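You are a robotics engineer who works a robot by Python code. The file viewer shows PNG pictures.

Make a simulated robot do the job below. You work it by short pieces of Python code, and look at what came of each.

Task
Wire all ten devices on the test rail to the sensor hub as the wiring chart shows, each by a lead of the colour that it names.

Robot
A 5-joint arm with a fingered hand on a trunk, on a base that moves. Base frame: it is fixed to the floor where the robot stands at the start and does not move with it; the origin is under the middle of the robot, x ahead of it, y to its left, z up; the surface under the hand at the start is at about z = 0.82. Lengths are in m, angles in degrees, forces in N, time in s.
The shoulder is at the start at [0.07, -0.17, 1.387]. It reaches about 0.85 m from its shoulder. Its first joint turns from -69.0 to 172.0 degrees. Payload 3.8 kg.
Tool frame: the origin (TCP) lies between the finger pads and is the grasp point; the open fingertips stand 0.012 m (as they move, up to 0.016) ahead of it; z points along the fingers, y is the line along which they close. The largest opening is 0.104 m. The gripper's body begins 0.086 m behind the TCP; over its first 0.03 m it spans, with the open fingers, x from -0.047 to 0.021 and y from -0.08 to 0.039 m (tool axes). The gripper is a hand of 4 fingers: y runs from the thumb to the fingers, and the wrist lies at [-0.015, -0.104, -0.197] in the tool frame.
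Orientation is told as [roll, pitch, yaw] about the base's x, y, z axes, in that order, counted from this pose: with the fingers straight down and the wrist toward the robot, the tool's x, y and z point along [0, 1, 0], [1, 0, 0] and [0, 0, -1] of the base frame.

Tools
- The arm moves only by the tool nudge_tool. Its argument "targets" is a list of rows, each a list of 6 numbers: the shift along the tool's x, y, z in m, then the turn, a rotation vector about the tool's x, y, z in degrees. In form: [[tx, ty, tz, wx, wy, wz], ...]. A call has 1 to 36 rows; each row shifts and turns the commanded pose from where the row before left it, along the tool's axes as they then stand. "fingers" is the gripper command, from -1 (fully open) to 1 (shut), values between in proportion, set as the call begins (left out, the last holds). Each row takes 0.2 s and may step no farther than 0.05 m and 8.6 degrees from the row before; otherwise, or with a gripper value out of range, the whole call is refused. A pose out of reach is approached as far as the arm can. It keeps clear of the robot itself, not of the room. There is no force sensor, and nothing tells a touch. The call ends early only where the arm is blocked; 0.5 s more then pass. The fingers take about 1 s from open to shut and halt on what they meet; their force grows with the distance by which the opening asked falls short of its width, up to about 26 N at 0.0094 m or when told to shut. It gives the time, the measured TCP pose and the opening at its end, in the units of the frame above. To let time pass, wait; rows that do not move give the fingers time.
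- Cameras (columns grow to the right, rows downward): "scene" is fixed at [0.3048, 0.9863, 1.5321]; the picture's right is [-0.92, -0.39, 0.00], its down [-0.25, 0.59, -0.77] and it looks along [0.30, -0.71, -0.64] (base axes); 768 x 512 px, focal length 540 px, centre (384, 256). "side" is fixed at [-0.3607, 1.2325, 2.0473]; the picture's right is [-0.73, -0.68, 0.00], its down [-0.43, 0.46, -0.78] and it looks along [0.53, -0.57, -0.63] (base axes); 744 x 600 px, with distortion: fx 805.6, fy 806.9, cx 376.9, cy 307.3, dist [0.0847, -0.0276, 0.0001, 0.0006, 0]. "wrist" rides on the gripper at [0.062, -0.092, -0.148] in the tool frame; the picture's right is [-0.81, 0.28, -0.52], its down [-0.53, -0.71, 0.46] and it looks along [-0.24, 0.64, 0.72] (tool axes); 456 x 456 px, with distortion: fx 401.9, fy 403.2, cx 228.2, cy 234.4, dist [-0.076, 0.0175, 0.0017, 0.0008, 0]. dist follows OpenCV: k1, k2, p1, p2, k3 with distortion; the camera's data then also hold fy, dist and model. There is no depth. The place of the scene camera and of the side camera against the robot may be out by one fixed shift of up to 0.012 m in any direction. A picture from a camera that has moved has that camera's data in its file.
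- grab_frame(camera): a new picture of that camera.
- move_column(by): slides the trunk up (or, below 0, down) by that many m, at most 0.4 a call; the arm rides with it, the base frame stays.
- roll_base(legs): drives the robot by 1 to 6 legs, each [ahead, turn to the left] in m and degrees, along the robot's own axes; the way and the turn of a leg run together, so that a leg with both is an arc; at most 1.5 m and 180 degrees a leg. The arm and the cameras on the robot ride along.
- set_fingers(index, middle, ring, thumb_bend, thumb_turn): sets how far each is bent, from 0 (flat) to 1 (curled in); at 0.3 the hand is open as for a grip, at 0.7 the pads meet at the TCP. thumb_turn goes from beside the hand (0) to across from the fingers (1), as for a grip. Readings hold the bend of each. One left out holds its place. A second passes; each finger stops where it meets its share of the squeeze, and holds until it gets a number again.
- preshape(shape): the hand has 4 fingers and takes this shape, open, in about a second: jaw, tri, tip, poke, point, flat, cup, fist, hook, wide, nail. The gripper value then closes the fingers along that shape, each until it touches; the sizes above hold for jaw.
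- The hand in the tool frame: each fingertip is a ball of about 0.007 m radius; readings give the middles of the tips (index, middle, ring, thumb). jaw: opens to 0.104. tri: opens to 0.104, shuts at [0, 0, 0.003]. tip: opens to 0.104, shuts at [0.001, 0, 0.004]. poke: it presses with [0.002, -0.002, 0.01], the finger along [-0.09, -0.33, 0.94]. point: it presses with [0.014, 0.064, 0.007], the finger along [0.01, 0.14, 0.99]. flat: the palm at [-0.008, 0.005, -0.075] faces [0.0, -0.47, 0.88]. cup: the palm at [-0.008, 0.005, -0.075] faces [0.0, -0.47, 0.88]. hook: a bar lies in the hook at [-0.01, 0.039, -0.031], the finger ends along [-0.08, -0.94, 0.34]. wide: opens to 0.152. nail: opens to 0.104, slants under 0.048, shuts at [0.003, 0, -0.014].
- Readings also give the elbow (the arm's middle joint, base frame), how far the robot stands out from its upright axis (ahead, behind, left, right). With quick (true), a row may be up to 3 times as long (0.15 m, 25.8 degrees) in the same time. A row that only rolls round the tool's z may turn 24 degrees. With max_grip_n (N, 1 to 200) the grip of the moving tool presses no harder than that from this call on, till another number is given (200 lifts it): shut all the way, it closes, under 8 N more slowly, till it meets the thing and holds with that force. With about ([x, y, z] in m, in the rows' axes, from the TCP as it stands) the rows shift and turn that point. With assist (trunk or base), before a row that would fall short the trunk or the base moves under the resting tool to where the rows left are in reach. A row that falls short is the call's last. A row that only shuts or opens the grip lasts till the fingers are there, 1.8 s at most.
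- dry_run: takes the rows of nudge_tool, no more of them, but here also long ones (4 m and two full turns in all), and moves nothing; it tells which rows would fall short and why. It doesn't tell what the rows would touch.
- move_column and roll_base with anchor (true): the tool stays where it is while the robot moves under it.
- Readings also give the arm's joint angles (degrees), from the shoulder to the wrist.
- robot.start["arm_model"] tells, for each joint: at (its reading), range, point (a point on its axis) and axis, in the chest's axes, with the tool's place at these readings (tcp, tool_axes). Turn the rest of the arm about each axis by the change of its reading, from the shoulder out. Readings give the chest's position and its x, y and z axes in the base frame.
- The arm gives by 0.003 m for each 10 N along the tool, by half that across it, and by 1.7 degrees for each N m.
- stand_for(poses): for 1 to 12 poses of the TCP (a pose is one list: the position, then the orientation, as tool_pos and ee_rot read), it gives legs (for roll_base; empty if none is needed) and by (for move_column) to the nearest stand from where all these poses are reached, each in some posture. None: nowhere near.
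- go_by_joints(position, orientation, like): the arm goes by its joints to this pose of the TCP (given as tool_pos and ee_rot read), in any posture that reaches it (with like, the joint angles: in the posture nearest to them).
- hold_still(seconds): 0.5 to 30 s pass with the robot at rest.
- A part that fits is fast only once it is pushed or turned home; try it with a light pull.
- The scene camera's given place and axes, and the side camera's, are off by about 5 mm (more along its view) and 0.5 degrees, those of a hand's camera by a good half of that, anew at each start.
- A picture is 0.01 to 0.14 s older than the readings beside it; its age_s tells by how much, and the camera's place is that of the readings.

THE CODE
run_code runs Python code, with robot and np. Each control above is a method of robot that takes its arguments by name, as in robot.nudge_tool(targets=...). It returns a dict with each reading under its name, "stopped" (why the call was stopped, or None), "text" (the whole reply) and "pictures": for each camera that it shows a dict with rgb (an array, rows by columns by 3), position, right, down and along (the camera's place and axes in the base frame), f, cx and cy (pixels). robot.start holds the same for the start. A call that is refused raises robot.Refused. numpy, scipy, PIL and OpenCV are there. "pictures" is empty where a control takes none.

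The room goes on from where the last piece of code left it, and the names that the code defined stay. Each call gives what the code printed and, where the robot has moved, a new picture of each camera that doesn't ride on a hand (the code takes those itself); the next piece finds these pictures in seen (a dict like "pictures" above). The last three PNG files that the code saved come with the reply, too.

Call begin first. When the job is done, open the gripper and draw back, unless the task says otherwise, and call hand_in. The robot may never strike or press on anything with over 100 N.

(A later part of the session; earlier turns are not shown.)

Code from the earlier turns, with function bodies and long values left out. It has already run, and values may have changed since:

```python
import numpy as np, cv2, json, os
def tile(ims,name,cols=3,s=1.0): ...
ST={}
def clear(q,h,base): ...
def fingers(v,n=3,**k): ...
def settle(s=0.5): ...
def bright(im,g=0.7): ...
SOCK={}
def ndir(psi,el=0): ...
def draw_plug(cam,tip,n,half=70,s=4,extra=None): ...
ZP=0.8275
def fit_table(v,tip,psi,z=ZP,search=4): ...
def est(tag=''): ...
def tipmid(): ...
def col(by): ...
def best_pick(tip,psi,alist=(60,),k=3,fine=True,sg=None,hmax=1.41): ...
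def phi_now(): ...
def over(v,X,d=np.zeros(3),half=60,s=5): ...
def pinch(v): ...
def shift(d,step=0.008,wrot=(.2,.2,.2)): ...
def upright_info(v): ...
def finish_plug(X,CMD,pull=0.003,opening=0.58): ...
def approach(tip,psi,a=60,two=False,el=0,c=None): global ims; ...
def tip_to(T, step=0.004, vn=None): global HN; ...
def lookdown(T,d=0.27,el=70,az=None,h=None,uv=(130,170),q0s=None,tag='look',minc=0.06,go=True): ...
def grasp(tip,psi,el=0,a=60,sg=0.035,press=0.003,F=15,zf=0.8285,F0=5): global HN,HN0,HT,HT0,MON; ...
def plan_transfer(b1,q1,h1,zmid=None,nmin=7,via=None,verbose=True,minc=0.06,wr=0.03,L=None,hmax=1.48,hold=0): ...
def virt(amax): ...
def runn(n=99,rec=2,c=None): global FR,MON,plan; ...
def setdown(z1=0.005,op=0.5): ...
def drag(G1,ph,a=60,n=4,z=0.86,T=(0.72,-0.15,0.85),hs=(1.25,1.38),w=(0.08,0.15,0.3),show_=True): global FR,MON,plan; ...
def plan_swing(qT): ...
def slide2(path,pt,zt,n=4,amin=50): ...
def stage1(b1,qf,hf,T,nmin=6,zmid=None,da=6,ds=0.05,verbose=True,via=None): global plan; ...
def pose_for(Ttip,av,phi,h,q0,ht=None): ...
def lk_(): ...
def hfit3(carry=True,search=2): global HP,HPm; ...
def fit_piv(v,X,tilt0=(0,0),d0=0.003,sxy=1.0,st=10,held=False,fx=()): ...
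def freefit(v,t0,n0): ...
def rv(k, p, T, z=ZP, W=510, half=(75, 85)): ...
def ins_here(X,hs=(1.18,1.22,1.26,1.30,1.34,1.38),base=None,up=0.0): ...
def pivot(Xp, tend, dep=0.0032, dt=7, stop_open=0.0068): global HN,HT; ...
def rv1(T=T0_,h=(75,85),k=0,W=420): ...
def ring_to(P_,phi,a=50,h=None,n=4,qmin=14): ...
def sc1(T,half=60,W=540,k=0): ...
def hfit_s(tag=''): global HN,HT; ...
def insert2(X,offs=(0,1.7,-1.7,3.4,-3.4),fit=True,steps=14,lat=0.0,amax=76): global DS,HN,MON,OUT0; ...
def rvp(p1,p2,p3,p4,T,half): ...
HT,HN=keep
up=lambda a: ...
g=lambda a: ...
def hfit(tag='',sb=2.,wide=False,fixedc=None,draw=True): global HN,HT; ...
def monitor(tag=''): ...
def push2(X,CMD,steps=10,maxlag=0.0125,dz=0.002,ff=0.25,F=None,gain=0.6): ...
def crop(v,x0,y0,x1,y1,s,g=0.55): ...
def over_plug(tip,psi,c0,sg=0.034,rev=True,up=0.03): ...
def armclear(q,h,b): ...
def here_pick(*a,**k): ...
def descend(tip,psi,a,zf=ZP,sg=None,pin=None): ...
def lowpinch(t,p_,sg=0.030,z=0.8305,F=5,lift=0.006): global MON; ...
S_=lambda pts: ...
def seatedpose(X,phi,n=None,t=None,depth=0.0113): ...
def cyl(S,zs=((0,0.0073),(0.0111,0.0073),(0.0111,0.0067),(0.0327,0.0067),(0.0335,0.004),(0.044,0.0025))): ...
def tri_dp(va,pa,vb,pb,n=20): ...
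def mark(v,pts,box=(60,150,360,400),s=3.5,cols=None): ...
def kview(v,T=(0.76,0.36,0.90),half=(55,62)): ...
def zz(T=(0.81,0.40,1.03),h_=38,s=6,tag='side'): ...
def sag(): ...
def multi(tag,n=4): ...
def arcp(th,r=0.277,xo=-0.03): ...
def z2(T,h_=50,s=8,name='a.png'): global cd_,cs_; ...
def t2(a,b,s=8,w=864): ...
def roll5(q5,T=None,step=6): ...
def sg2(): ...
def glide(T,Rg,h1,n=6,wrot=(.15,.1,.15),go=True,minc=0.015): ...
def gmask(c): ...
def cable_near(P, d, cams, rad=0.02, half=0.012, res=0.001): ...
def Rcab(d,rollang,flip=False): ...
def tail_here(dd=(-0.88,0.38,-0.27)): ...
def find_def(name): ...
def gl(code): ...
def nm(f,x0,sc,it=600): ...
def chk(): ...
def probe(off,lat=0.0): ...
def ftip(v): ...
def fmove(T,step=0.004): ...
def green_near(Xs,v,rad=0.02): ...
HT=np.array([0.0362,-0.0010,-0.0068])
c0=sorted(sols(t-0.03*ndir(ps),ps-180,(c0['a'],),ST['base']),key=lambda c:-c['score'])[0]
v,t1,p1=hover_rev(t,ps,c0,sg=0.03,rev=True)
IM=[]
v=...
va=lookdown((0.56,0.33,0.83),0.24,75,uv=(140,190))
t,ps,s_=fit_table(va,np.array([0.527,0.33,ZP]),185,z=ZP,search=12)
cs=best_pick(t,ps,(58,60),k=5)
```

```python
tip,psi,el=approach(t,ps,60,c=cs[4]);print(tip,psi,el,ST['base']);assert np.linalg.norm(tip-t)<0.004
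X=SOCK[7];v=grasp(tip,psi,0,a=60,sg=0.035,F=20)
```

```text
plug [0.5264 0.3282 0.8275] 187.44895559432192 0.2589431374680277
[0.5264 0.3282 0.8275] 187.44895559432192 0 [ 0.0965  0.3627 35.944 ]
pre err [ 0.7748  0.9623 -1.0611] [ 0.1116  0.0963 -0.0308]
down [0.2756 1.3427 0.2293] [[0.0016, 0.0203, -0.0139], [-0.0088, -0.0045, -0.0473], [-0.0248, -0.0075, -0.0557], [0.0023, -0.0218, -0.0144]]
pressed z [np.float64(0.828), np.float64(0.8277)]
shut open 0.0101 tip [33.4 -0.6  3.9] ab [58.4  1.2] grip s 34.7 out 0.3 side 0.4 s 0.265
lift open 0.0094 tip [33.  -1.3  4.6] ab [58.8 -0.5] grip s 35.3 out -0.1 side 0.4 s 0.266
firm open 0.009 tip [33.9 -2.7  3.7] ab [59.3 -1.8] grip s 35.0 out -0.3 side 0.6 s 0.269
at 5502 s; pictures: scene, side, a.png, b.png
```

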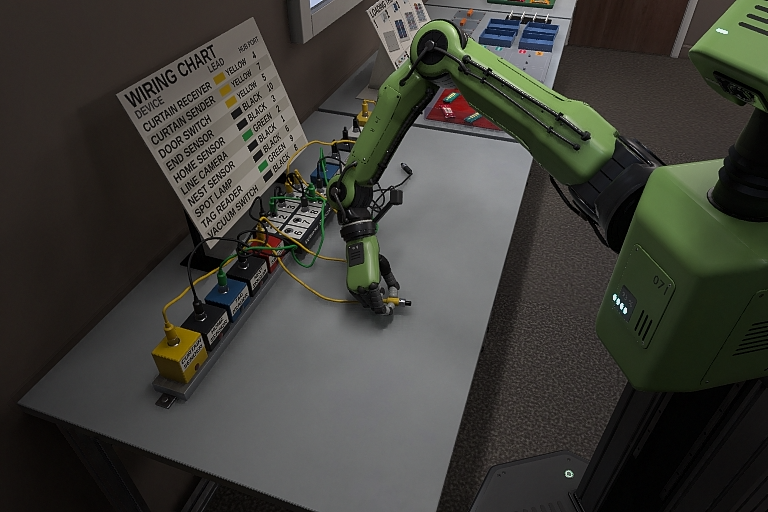

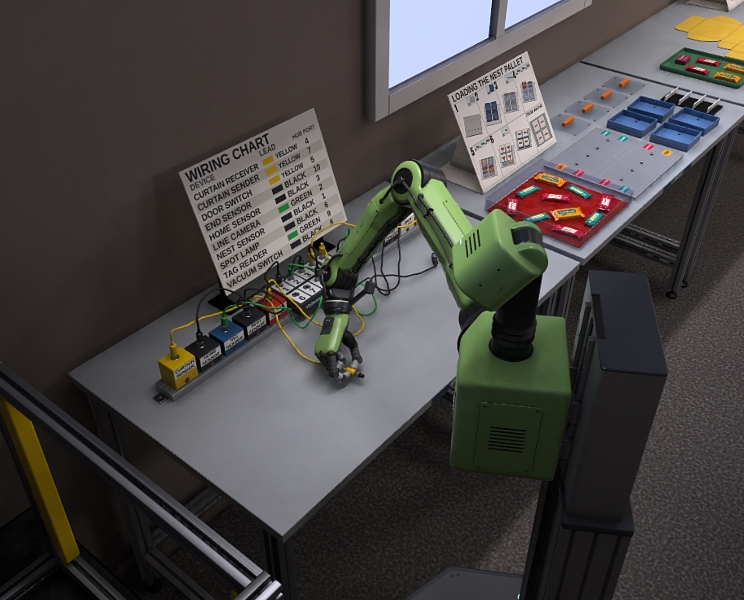

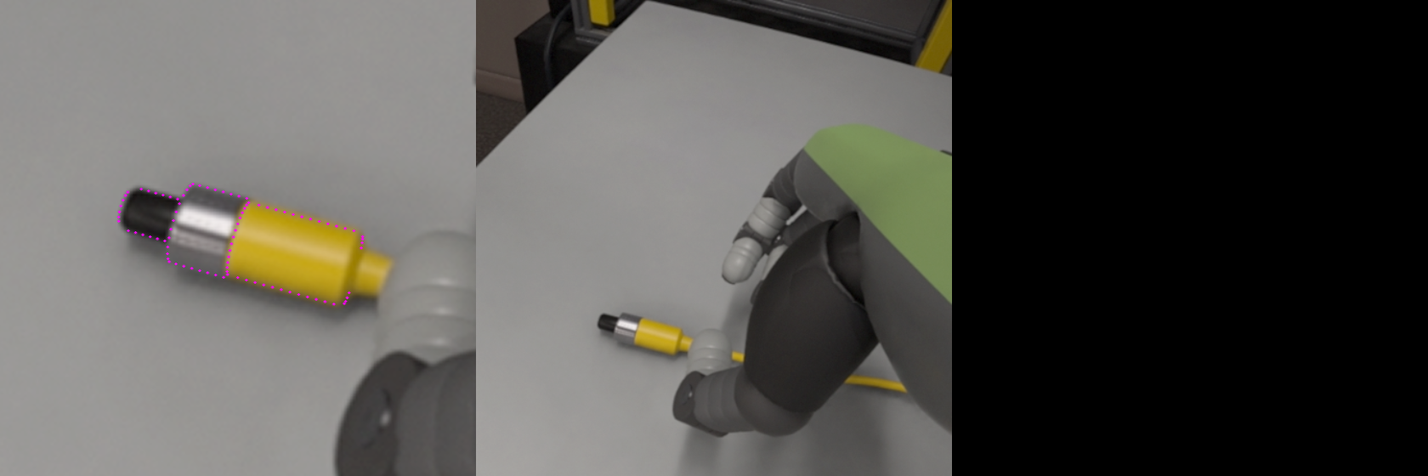

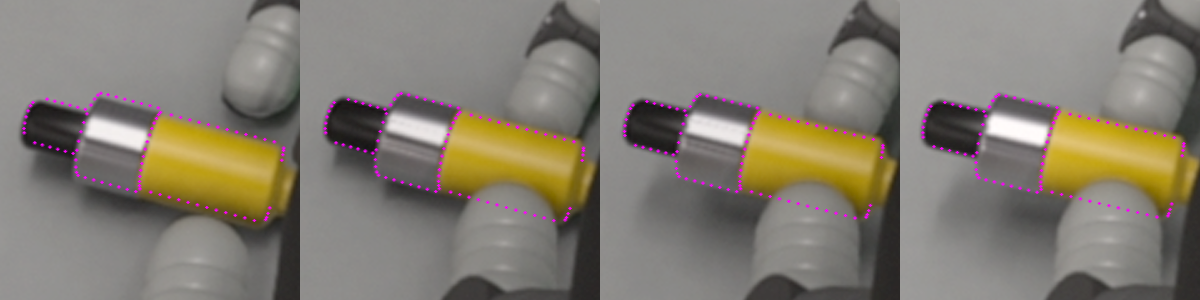

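```python
col(0.03);b0=ST['base']
for t_ in (-12,-8,-4,0): print(t_);ins_here(X,(1.245,),b0+[0,0,t_])
b_=b0+[0,0,-9];CI=ins_here(X,(1.245,),b_)[0];stage1(CI['base'],CI['q'],CI['h'],(0.675,0.25,0.955),nmin=14,da=3,ds=0.04,via=(0.61,0.31,0.93))
```

```text
-12
h 1.25 [ 11.  30.  95. -45. -37.] phi -37 res 0.0 cond [0.37 0.1 ] arm clear 0.073
-8
h 1.25 [  6.  38.  97. -44. -28.] phi -36 res 0.0 cond [0.4  0.12] arm clear 0.091
-4
h 1.25 [ -1.  47.  99. -42. -17.] phi -34 res 0.0 cond [0.5  0.17] arm clear 0.122
0
h 1.25 [-17.  65.  97. -21.   1.] phi -19 res 0.0 cond [15.49  8.91] arm clear 0.145
h 1.25 [  7.  36.  97. -44. -30.] phi -37 res 0.0 cond [0.39 0.12] arm clear 0.086
mid [-13.  38. 127. -60. -22.] 1.3 [-2.  8. -6.]
[ 0.   -2.25] [-48. 118. 104.  42.  82.] h1.19 P [0.57 0.33 0.89] swing [0.56 0.31 0.86] n [-1.  -0.1 -0.2] y [-0.1  1.   0.1] c 0.045 0.072
[ 0.   -2.25] [-45. 113. 108.  35.  74.] h1.22 P [0.57 0.33 0.91] swing [0.56 0.31 0.89] n [-0.9 -0.  -0.3] y [-0.1  1.   0.2] c 0.072 0.092
[ 0.   -2.25] [-41. 107. 112.  27.  66.] h1.23 P [0.58 0.32 0.93] swing [0.57 0.31 0.91] n [-0.9  0.1 -0.5] y [-0.   1.   0.3] c 0.092 0.108
[ 0.   -2.25] [-39. 101. 116.  19.  59.] h1.25 P [0.59 0.31 0.95] swing [0.58 0.3  0.93] n [-0.8  0.2 -0.6] y [0.  0.9 0.3] c 0.108 0.121
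[0 0] [-38.  95. 118.  11.  51.] h1.27 P [0.6  0.31 0.95] swing [0.59 0.31 0.95] n [-0.7  0.2 -0.7] y [0.  0.9 0.3] c 0.121 0.128
[0 0] [-38.  88. 121.   3.  43.] h1.28 P [0.61 0.31 0.95] swing [0.6  0.31 0.95] n [-0.6  0.3 -0.7] y [0.1 0.9 0.3] c 0.128 0.128
[0 0] [-37.  82. 123.  -5.  35.] h1.29 P [0.61 0.3  0.95] swing [0.61 0.31 0.95] n [-0.5  0.3 -0.8] y [0.1 0.9 0.3] c 0.128 0.127
[0 0] [-35.  75. 125. -13.  27.] h1.29 P [0.62 0.29 0.95] swing [0.61 0.3  0.95] n [-0.4  0.3 -0.9] y [0.2 0.9 0.3] c 0.127 0.127
[0 0] [-33.  68. 127. -20.  19.] h1.29 P [0.63 0.29 0.95] swing [0.62 0.29 0.95] n [-0.3  0.3 -0.9] y [0.2 0.9 0.3] c 0.127 0.127
[0 0] [-30.  61. 128. -28.  11.] h1.29 P [0.64 0.28 0.95] swing [0.63 0.29 0.95] n [-0.2  0.3 -0.9] y [0.3 0.9 0.3] c 0.127 0.127
[0 0] [-26.  54. 129. -36.   3.] h1.29 P [0.65 0.27 0.95] swing [0.64 0.28 0.95] n [-0.2  0.2 -1. ] y [0.4 0.9 0.2] c 0.125 0.125
[0 0] [-23.  48. 129. -44.  -5.] h1.29 P [0.66 0.27 0.95] swing [0.65 0.27 0.95] n [-0.1  0.2 -1. ] y [0.4 0.9 0.2] c 0.124 0.125
[0 0] [-18.  43. 129. -52. -13.] h1.29 P [0.67 0.26 0.95] swing [0.66 0.27 0.95] n [-0.1  0.1 -1. ] y [0.5 0.9 0.1] c 0.126 0.130
[0 0] [-13.  38. 127. -60. -22.] h1.30 P [0.68 0.25 0.96] swing [0.67 0.26 0.95] n [-0.1  0.  -1. ] y [ 0.5  0.8 -0. ] c 0.130 0.133
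min clear 0.045
at 5503 s; pictures: scene, side
```

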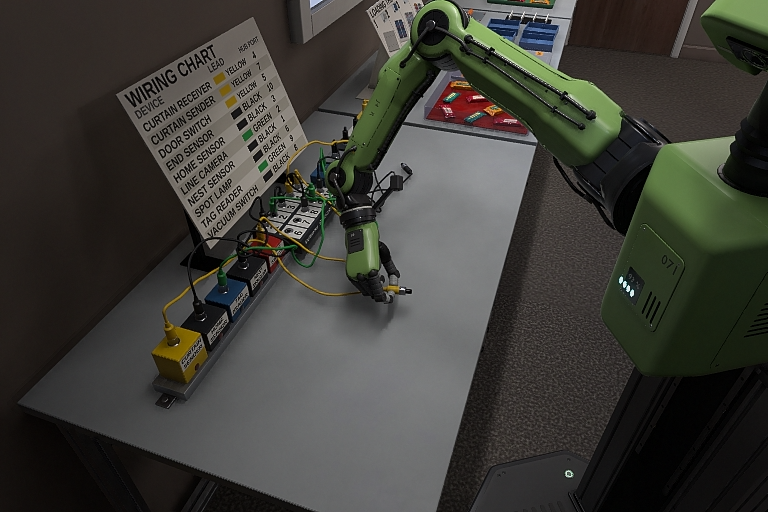

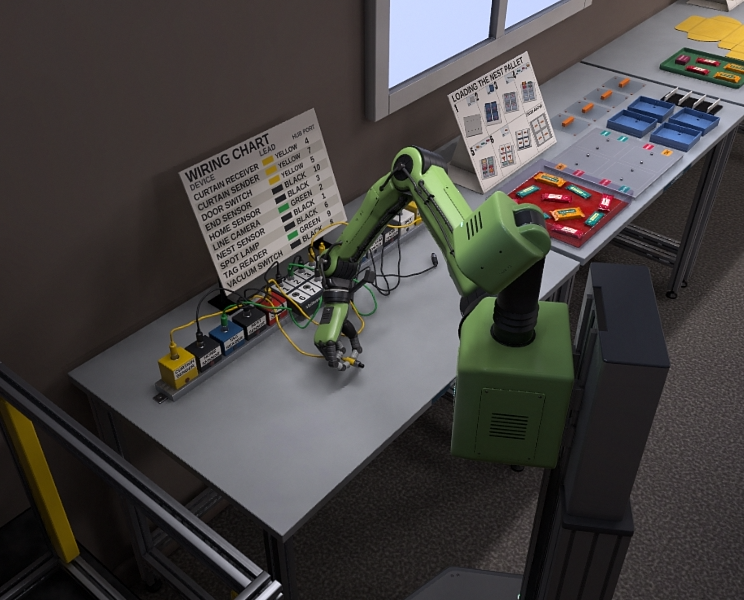

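```python
runn(rec=0)
```

```text
[13 a62 b3 o0.2 w8.5] [12 a61 b1 o0.3 w8.6] [11 a61 b1 o0.3 w8.6] [10 a61 b1 o0.3 w8.6] [9 a61 b1 o0.3 w8.6] [8 a61 b1 o0.3 w8.6] [7 a61 b1 o0.2 w8.6] [6 a62 b1 o0.3 w8.6] [5 a63 b1 o0.3 w8.6] [4 a62 b1 o0.6 w8.6] [3 a61 b-0 o-0.1 w8.6] [2 a62 b0 o0.2 w8.6] [1 a61 b-0 o0.2 w8.6] [0 a61 b0 o0.2 w8.6] 
there open 0.0086 tip [33.7 -1.6  2.7] ab [61.1  0.1] grip s 35.2 out 0.2 side 0.3 s 0.263
   tip-X [-163.6   34.8   52.5] n [-0.15  0.06 -0.99] tilt 9.4 phi -34
at 5527 s; pictures: scene, side, b.png
```

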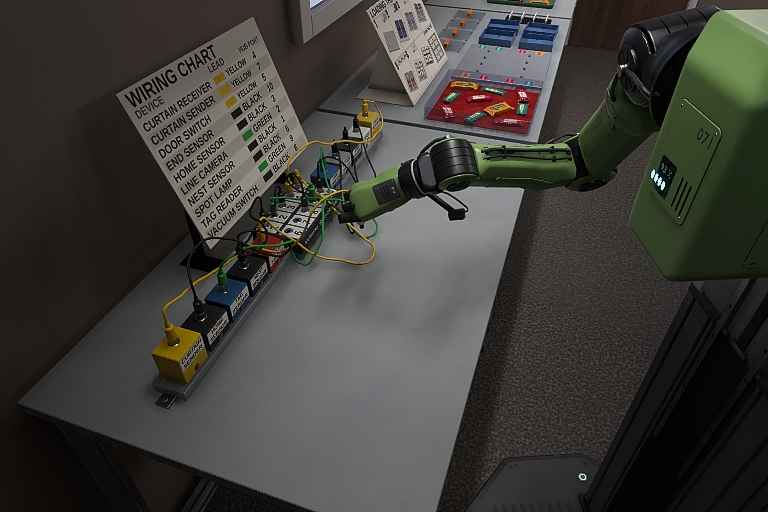

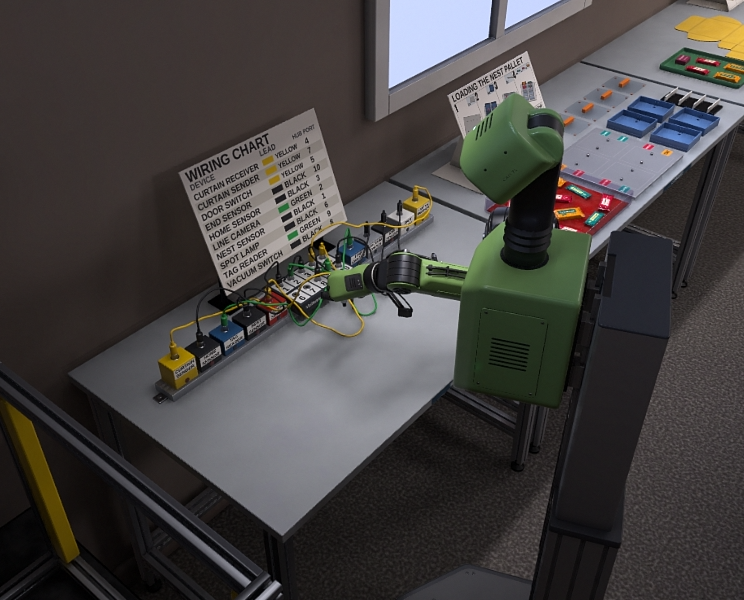

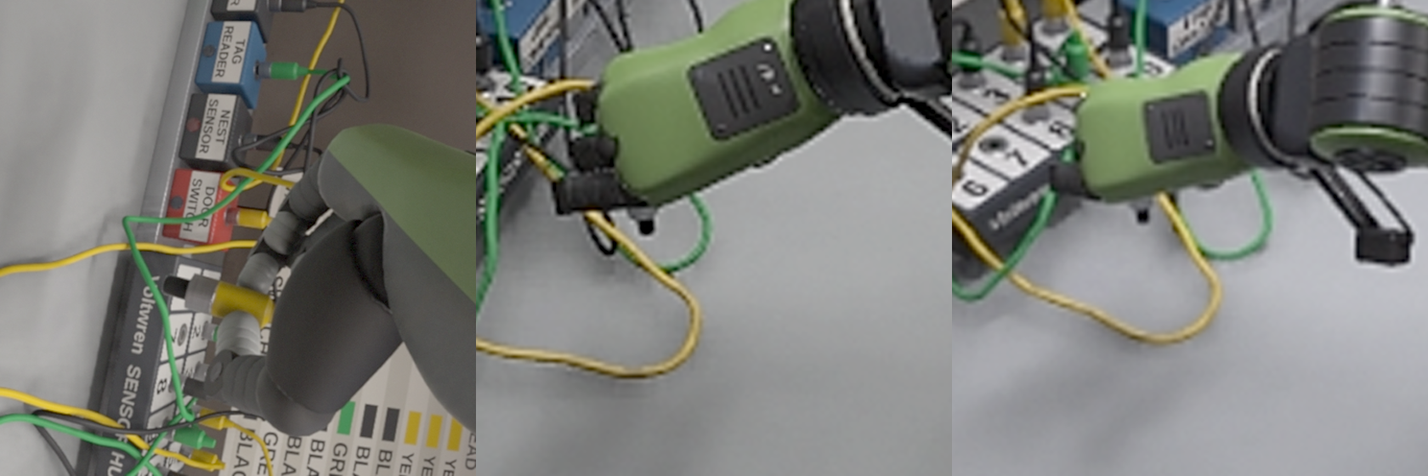

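```python
CI=ins_here(X,(1.245,))[0];plan=plan_transfer(ST['base'],CI['q'],CI['h']+0.055,zmid=0.97,nmin=8,via=(0.76,0.24,0.97),L=[],verbose=False);print(min(p_['c'] for p_ in plan));runn(rec=0)
```

```text
h 1.25 [  8.  35.  96. -44. -34.] phi -36 res 0.0 cond [0.39 0.11] arm clear 0.083
0.07296669233839226
[7 a62 b-1 o-0.3 w8.6] [6 a62 b-1 o-0.4 w8.6] [5 a63 b-0 o0.3 w8.6] [4 a62 b0 o0.3 w8.6] [3 a62 b0 o0.1 w8.6] [2 a62 b-0 o0.1 w8.6] [1 a63 b-0 o0.1 w8.6] [0 a63 b0 o0.2 w8.6] 
there open 0.0086 tip [34.1 -1.8  1.8] ab [62.6  0.1] grip s 35.1 out 0.1 side 0.1 s 0.254
   tip-X [-0.8  0.3 51.7] n [-0.02  0.02 -1.  ] tilt 1.8 phi -36
at 5537 s; pictures: scene, side, b.png
```

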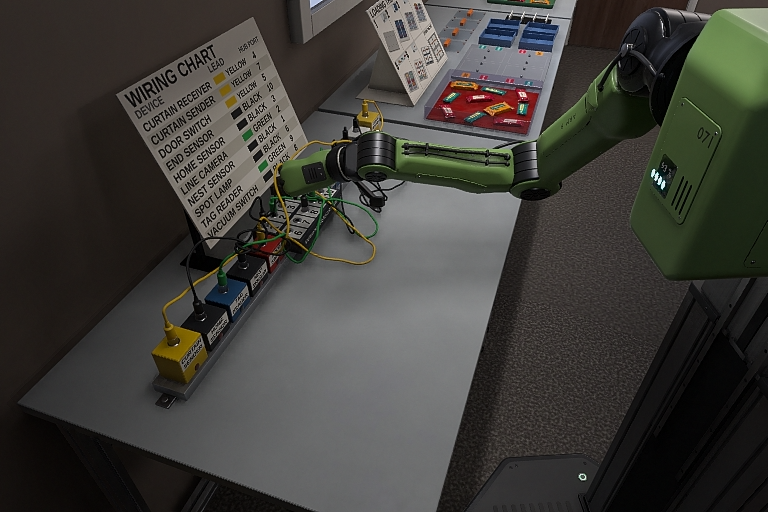

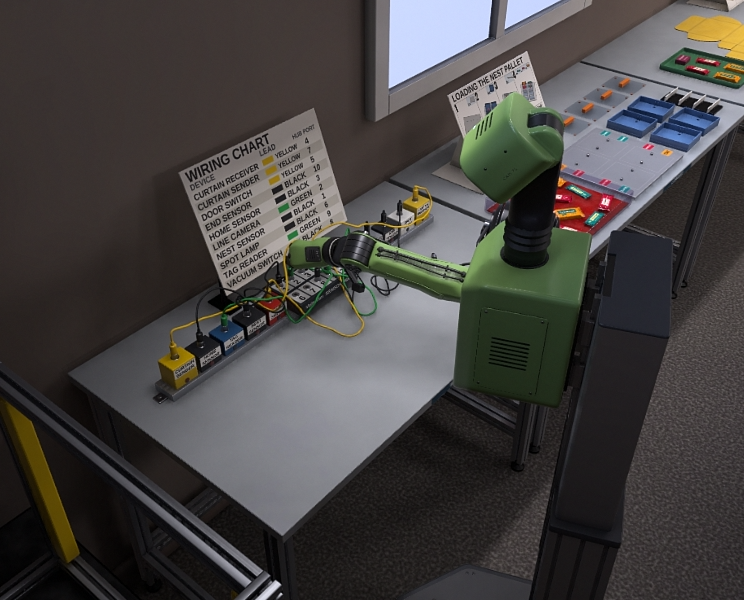

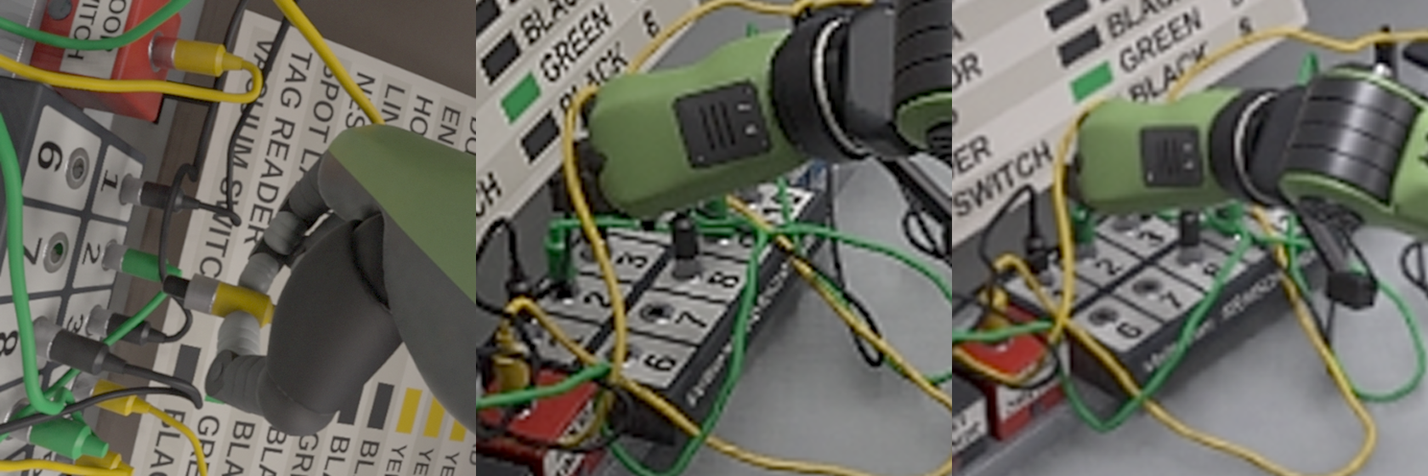

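```python
IM=[]
for dz_ in (0.02,0.018):
    col(-dz_);settle();v=hfit('low',sb=3);upright_info(v);IM.append(crop(v,60,160,320,400,2.4))
tile(IM+[zz(X+[0,0,0.02],40,7.2,'scene')],'a.png',3)
```

```text
low open 0.0086 tip [34.3 -2.2  1.6] ab [62.6 -0.7] grip s 35.1 out -0.1 side 0.2 s 0.228
   tip-X [-2.2 -0.3 32.2] n [-0.03  0.01 -1.  ] tilt 1.9 phi -36
low open 0.0086 tip [34.2 -2.5  1.7] ab [62.1 -1.3] grip s 35.1 out -0.3 side 0.3 s 0.226
   tip-X [-2.  -1.1 14.8] n [-0.03 -0.   -1.  ] tilt 1.7 phi -36
at 5540 s; pictures: scene, side, a.png
```

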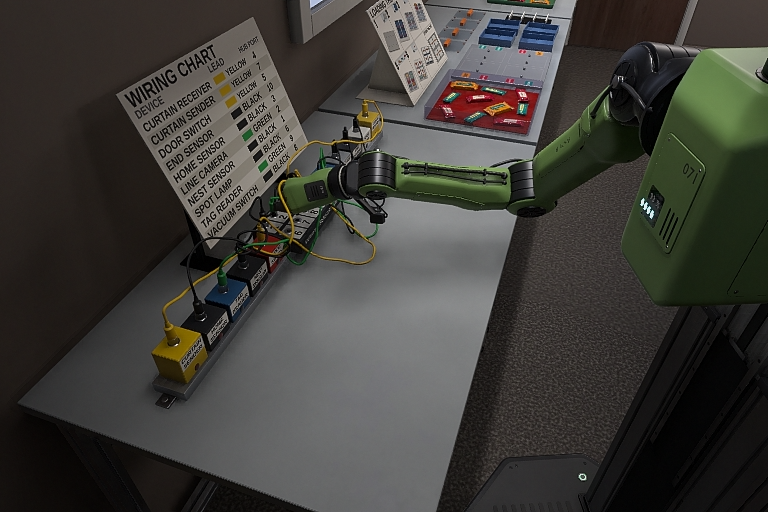

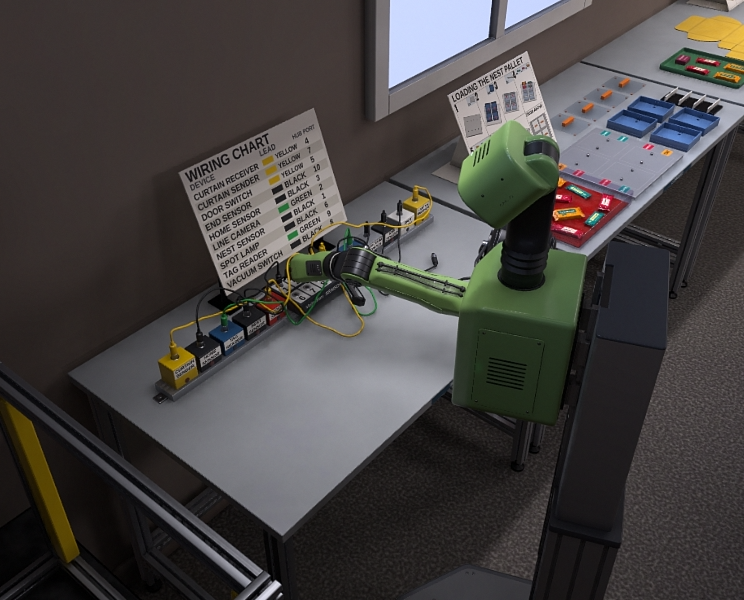

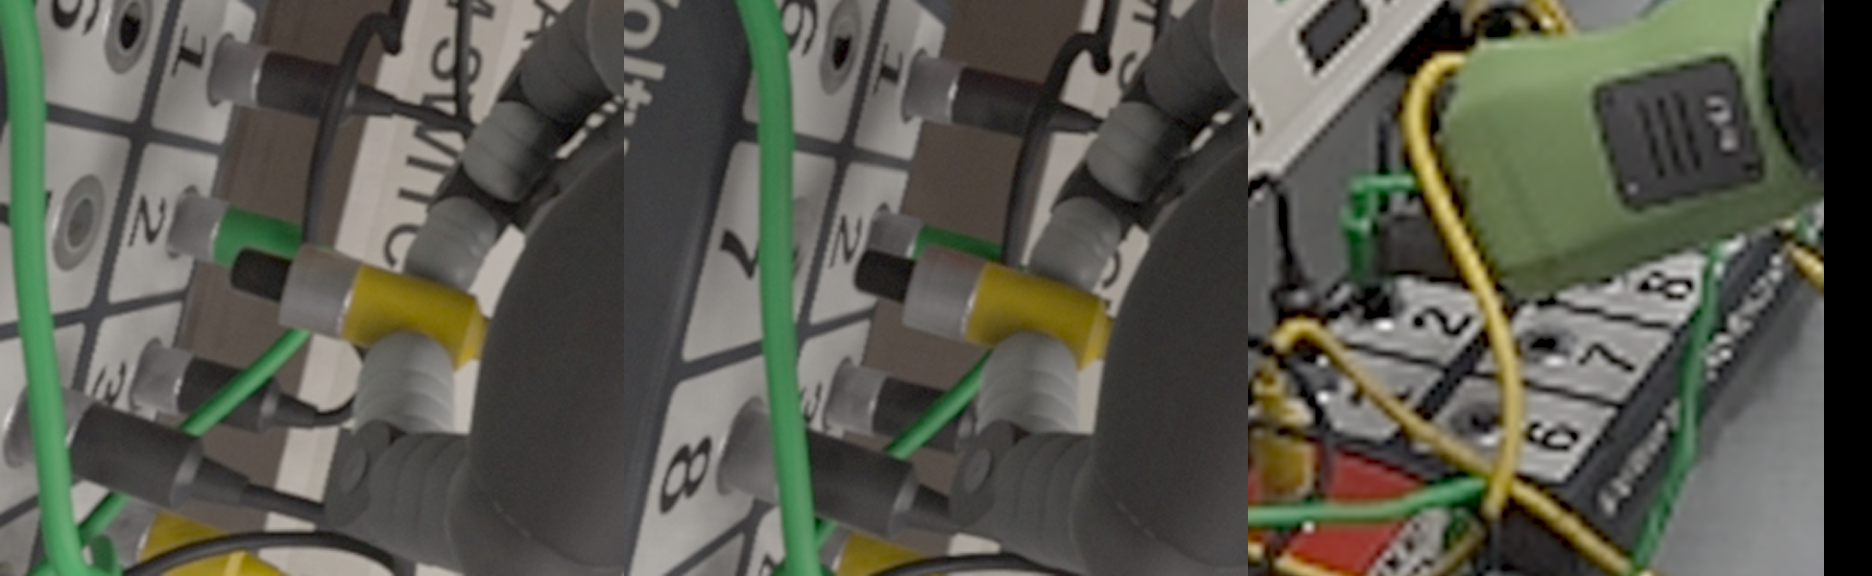

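```python
MON=[];DS=np.array([0,0.0002,0.0005]);tip_to(X+[0,0,0.012],0.002,vn=virt(76));v=hfit('al',sb=3);upright_info(v);tip_to(X+[0,0,0.005],0.002,vn=virt(76));v=est();print(np.round((v['Pm']+v['Rm']@HT-X)*1000,1),phi_now());i0=over(v,X,DS,60,6)
u=X-v['position'];u[2]=0;u/=np.linalg.norm(u);m_=tipmid();d_=HT-m_;o_=np.cross(HN,[0,1,0]);OUT0=float((d_-(d_@HN)*HN)@o_/np.linalg.norm(o_))
F,CMD=probe(1.3);tile([i0],'b.png',1)
```

```text
al open 0.0086 tip [34.3 -2.7  1.5] ab [62.5 -1.6] grip s 35.1 out -0.3 side 0.3 s 0.220
   tip-X [-0.8  0.7 11.6] n [-0.01  0.   -1.  ] tilt 0.5 phi -34
[ 1.1 -0.3  5.5] -33.01595746816195
in depth 3.0 [ 3.9 -1.1] s 34.1 sc 0.16 lag 0.1
tip [ 0.7  0.4 -3.9] 0.0062
at 5546 s; pictures: scene, side, a.png, b.png
```

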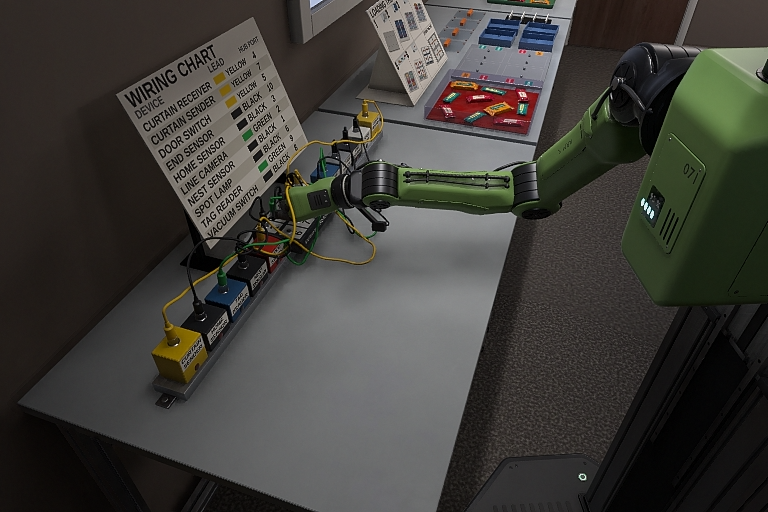

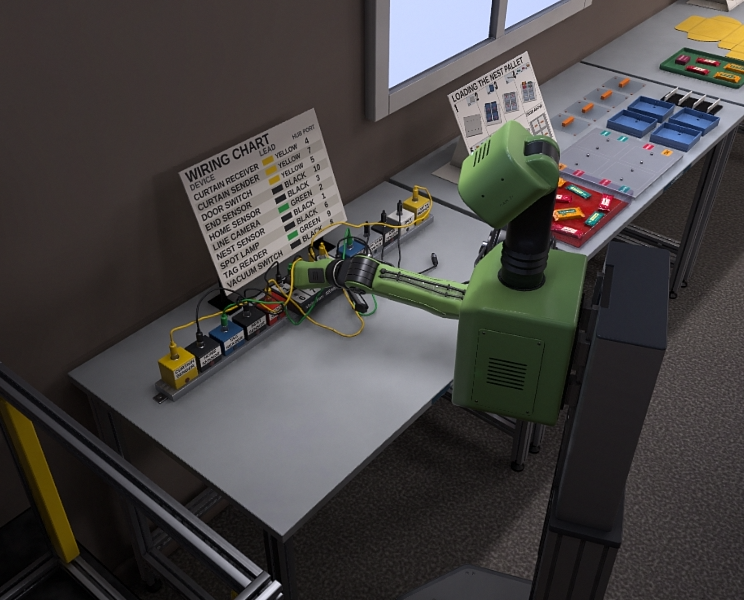

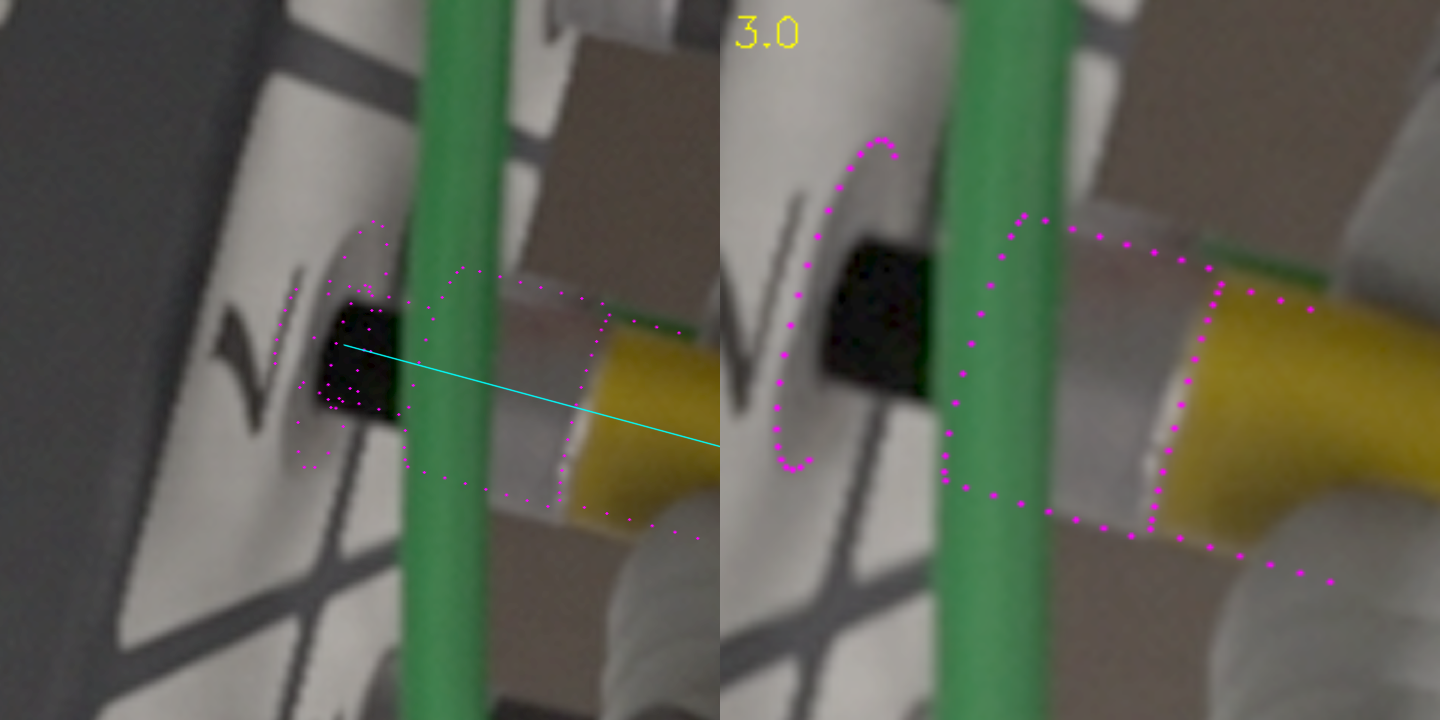

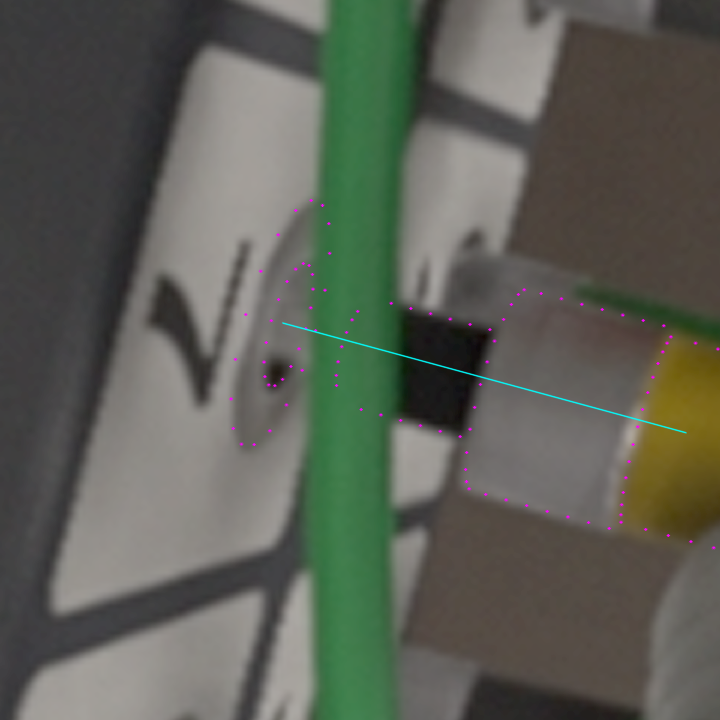

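```python
F,CMD=push2(X,CMD,10,F=F)
```

```text
push 0 model tip [ 0.   1.2 -4.9] | depth 5.1 tilt [2.4 1.6] s 35.2 lag [0.5 0.5 1.1] open 0.0061 sc 0.18 
push 1 model tip [ 0.   0.6 -5.8] | depth 5.4 tilt [ 1.2 -0.1] s 34.6 lag [1.5 1.  2.3] open 0.0061 sc 0.18 
push 2 model tip [-1.3  1.1 -7.1] | depth 5.5 tilt [-1.7  1. ] s 33.5 lag [0.7 1.7 3. ] open 0.0061 sc 0.18 
push 3 model tip [-1.3  1.5 -7.4] | depth 7.3 tilt [3.4 1.2] s 34.8 lag [0.5 2.9 4.7] open 0.0061 sc 0.18 
push 4 model tip [-2.2  1.3 -8.7] | depth 7.9 tilt [ 1.2 -0. ] s 34.3 lag [0.8 3.4 5.4] open 0.0061 sc 0.17 
push 5 model tip [ -2.7   0.9 -10.1] | depth 8.6 tilt [-6.5  1.2] s 33.8 lag [0.9 3.5 6. ] open 0.0061 sc 0.16 
push 6 model tip [ -2.1   0.1 -12.7] | depth 10.5 tilt [-5.  -0.3] s 34.0 lag [0.6 3.3 5.4] open 0.0062 sc 0.16
at 5557 s; pictures: scene, side, a.png
```

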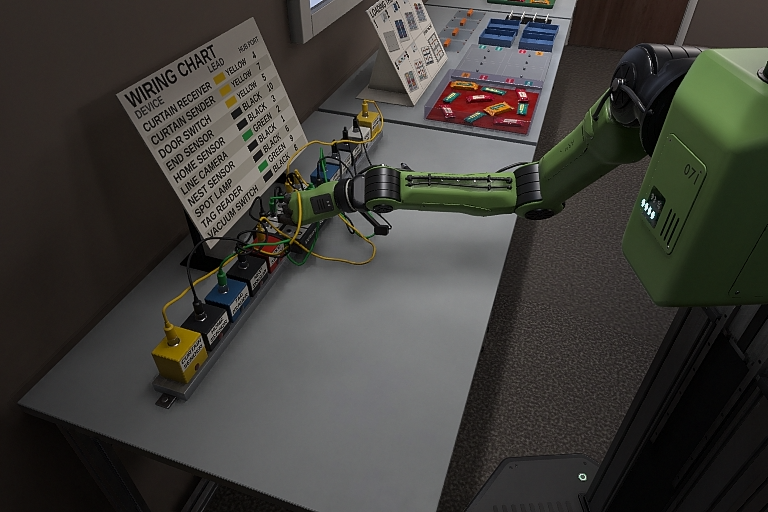

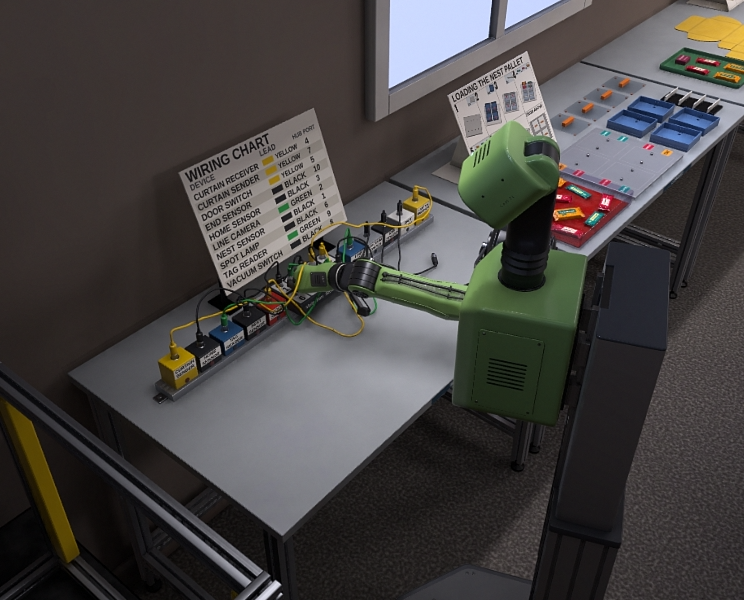

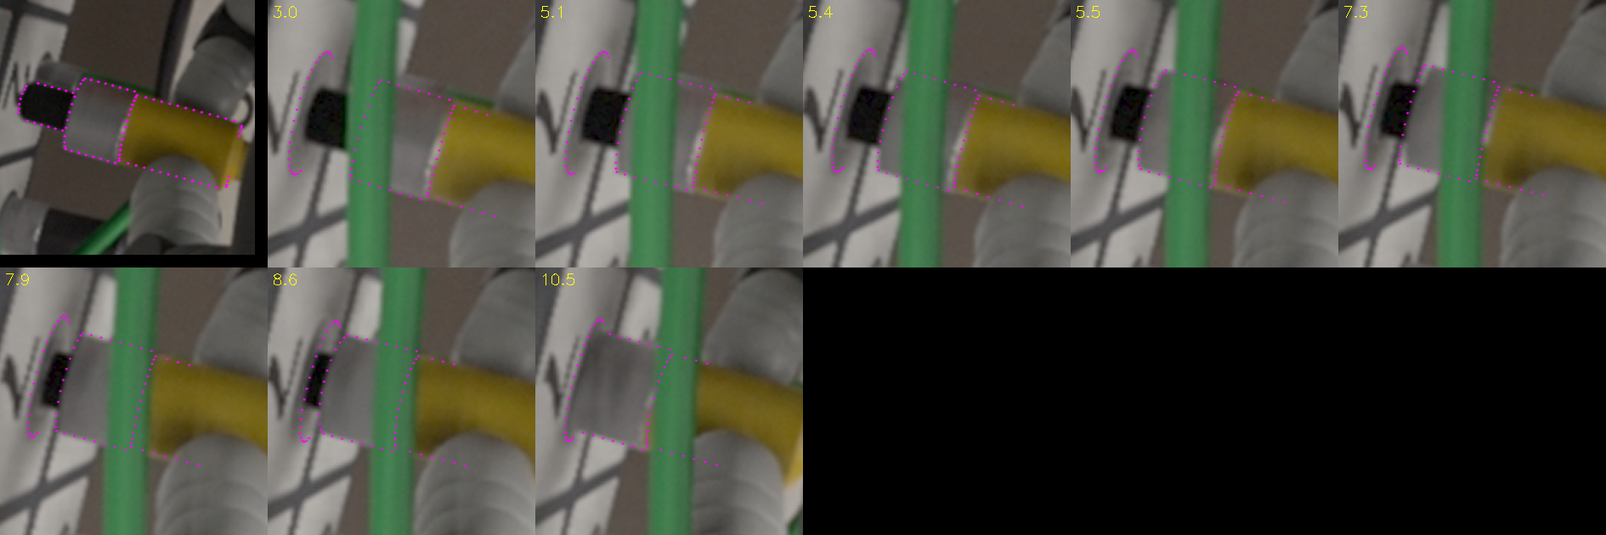

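```python
F,CMD=push2(X,CMD,1,dz=0.001);finish_plug(X,CMD,pull=0.002,opening=0.6);IM=[]
for d_ in ([-0.008,0.004,0.005],[-0.016,0.006,0.006],[-0.025,0.004,0.008]):
    shift(d_,0.004);settle();v=est();IM.append(crop(v,60,130,340,400,2))
tile(IM+[zz(X+[-0.02,0.02,0.03],45,6,'scene'),zz(X+[-0.02,0.02,0.03],45,6,'side')],'a.png',3)
```

```text
push 0 model tip [ -2.    1.2 -13.1] | depth 10.6 tilt [-4.3  1.1] s 33.6 lag [0.9 4.6 6. ] open 0.0062 sc 0.16 
pull: depth 12.2 -> 11.9 lag [ 0.6  0.4 -1.7]
released depth 12.1 [-5.5  2.4] 0.021
at 5570 s; pictures: scene, side, a.png
```

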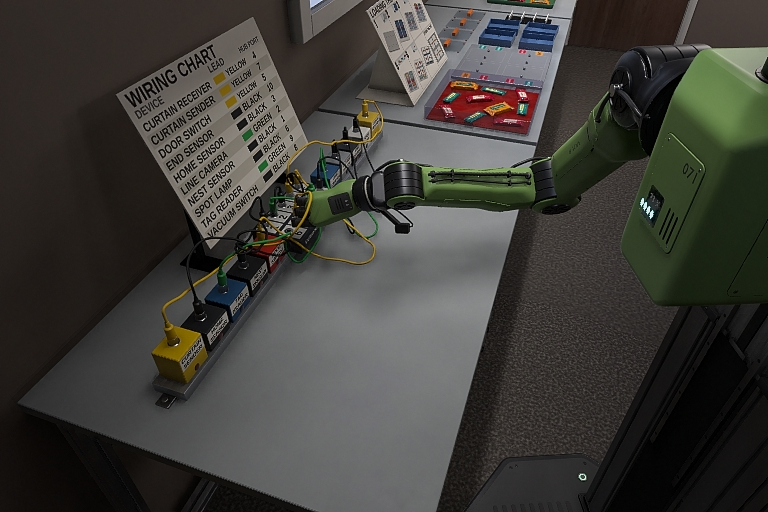

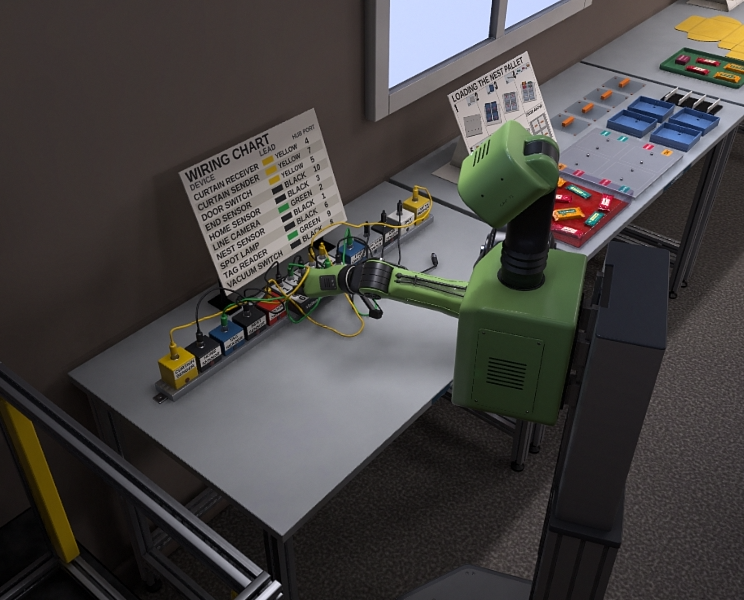

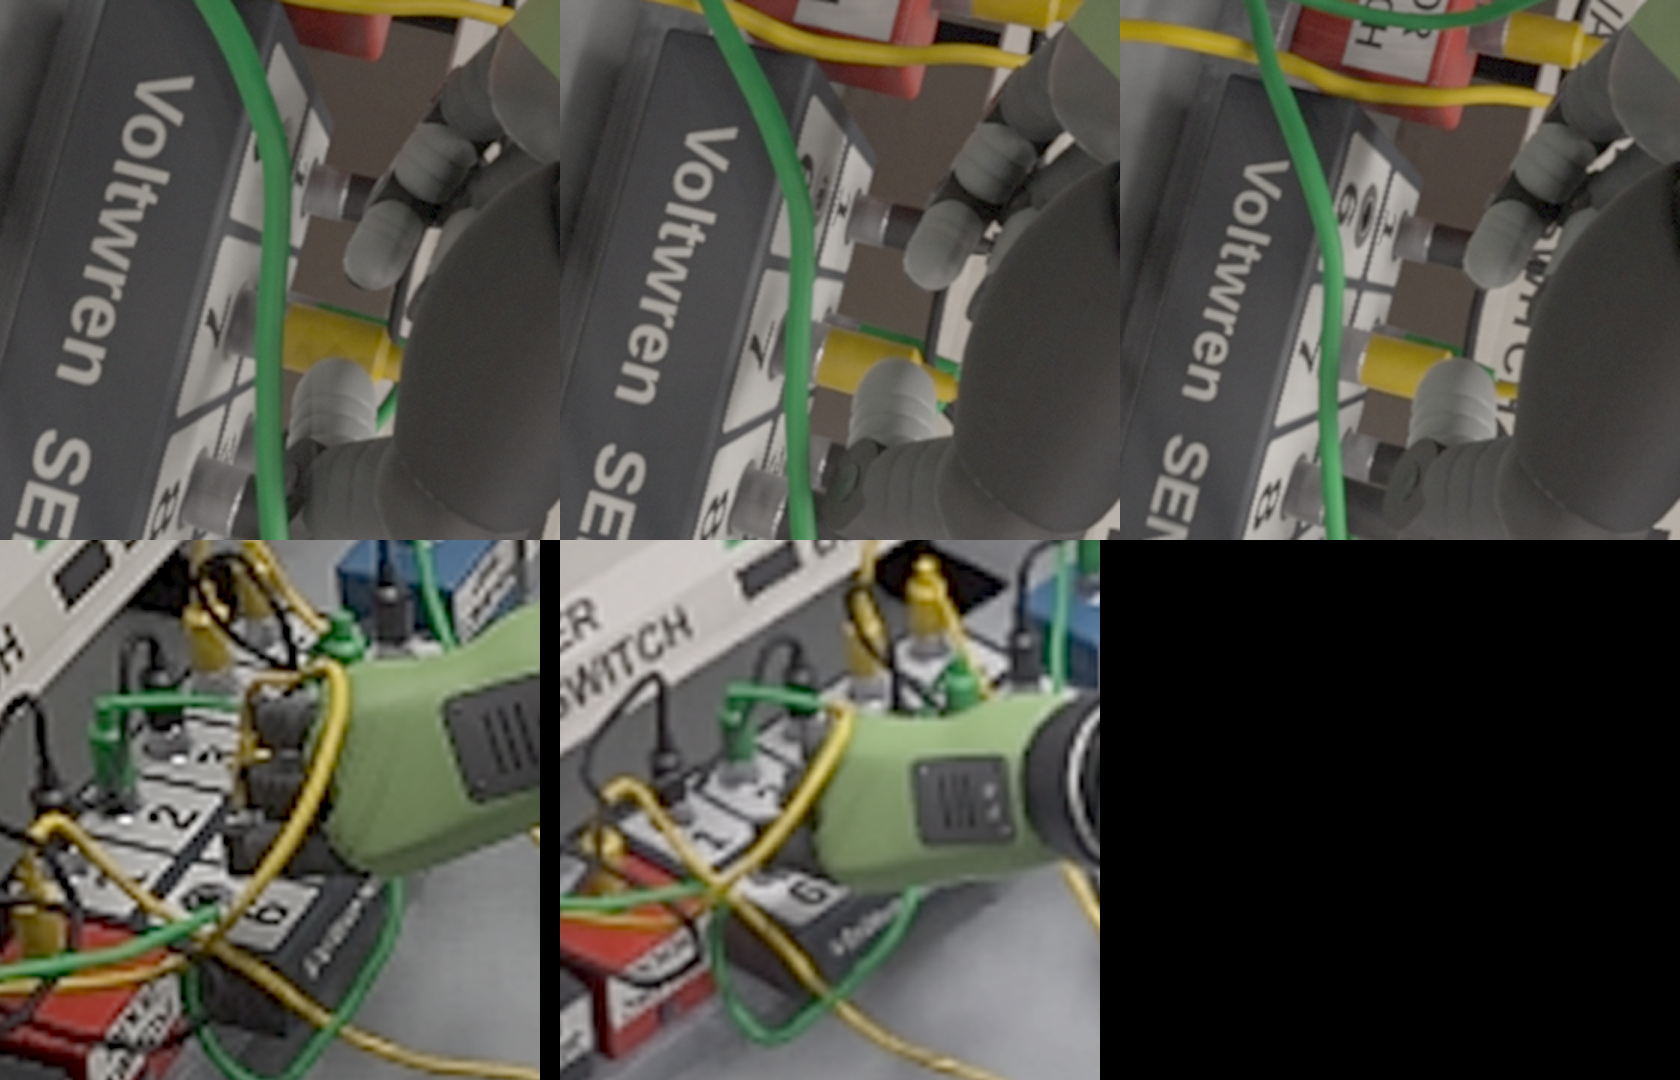

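```python
IM=[]
for d_ in ([-0.018,-0.006,-0.002],[-0.018,-0.008,-0.002],[-0.02,-0.008,0.0]):
    shift(d_,0.004);settle();IM+=[zz(X+[-0.04,0.02,0.04],45,6,'scene'),zz(X+[-0.04,0.02,0.04],45,6,'side')]
tile(IM[::2]+IM[1::2],'a.png',3);print(np.round(pinch(est()),3),clear(ST['q'],ST['h'],ST['base']))
```

```text
[0.714 0.213 0.91 ] 0.0661682945179853
at 5576 s; pictures: scene, side, a.png
```

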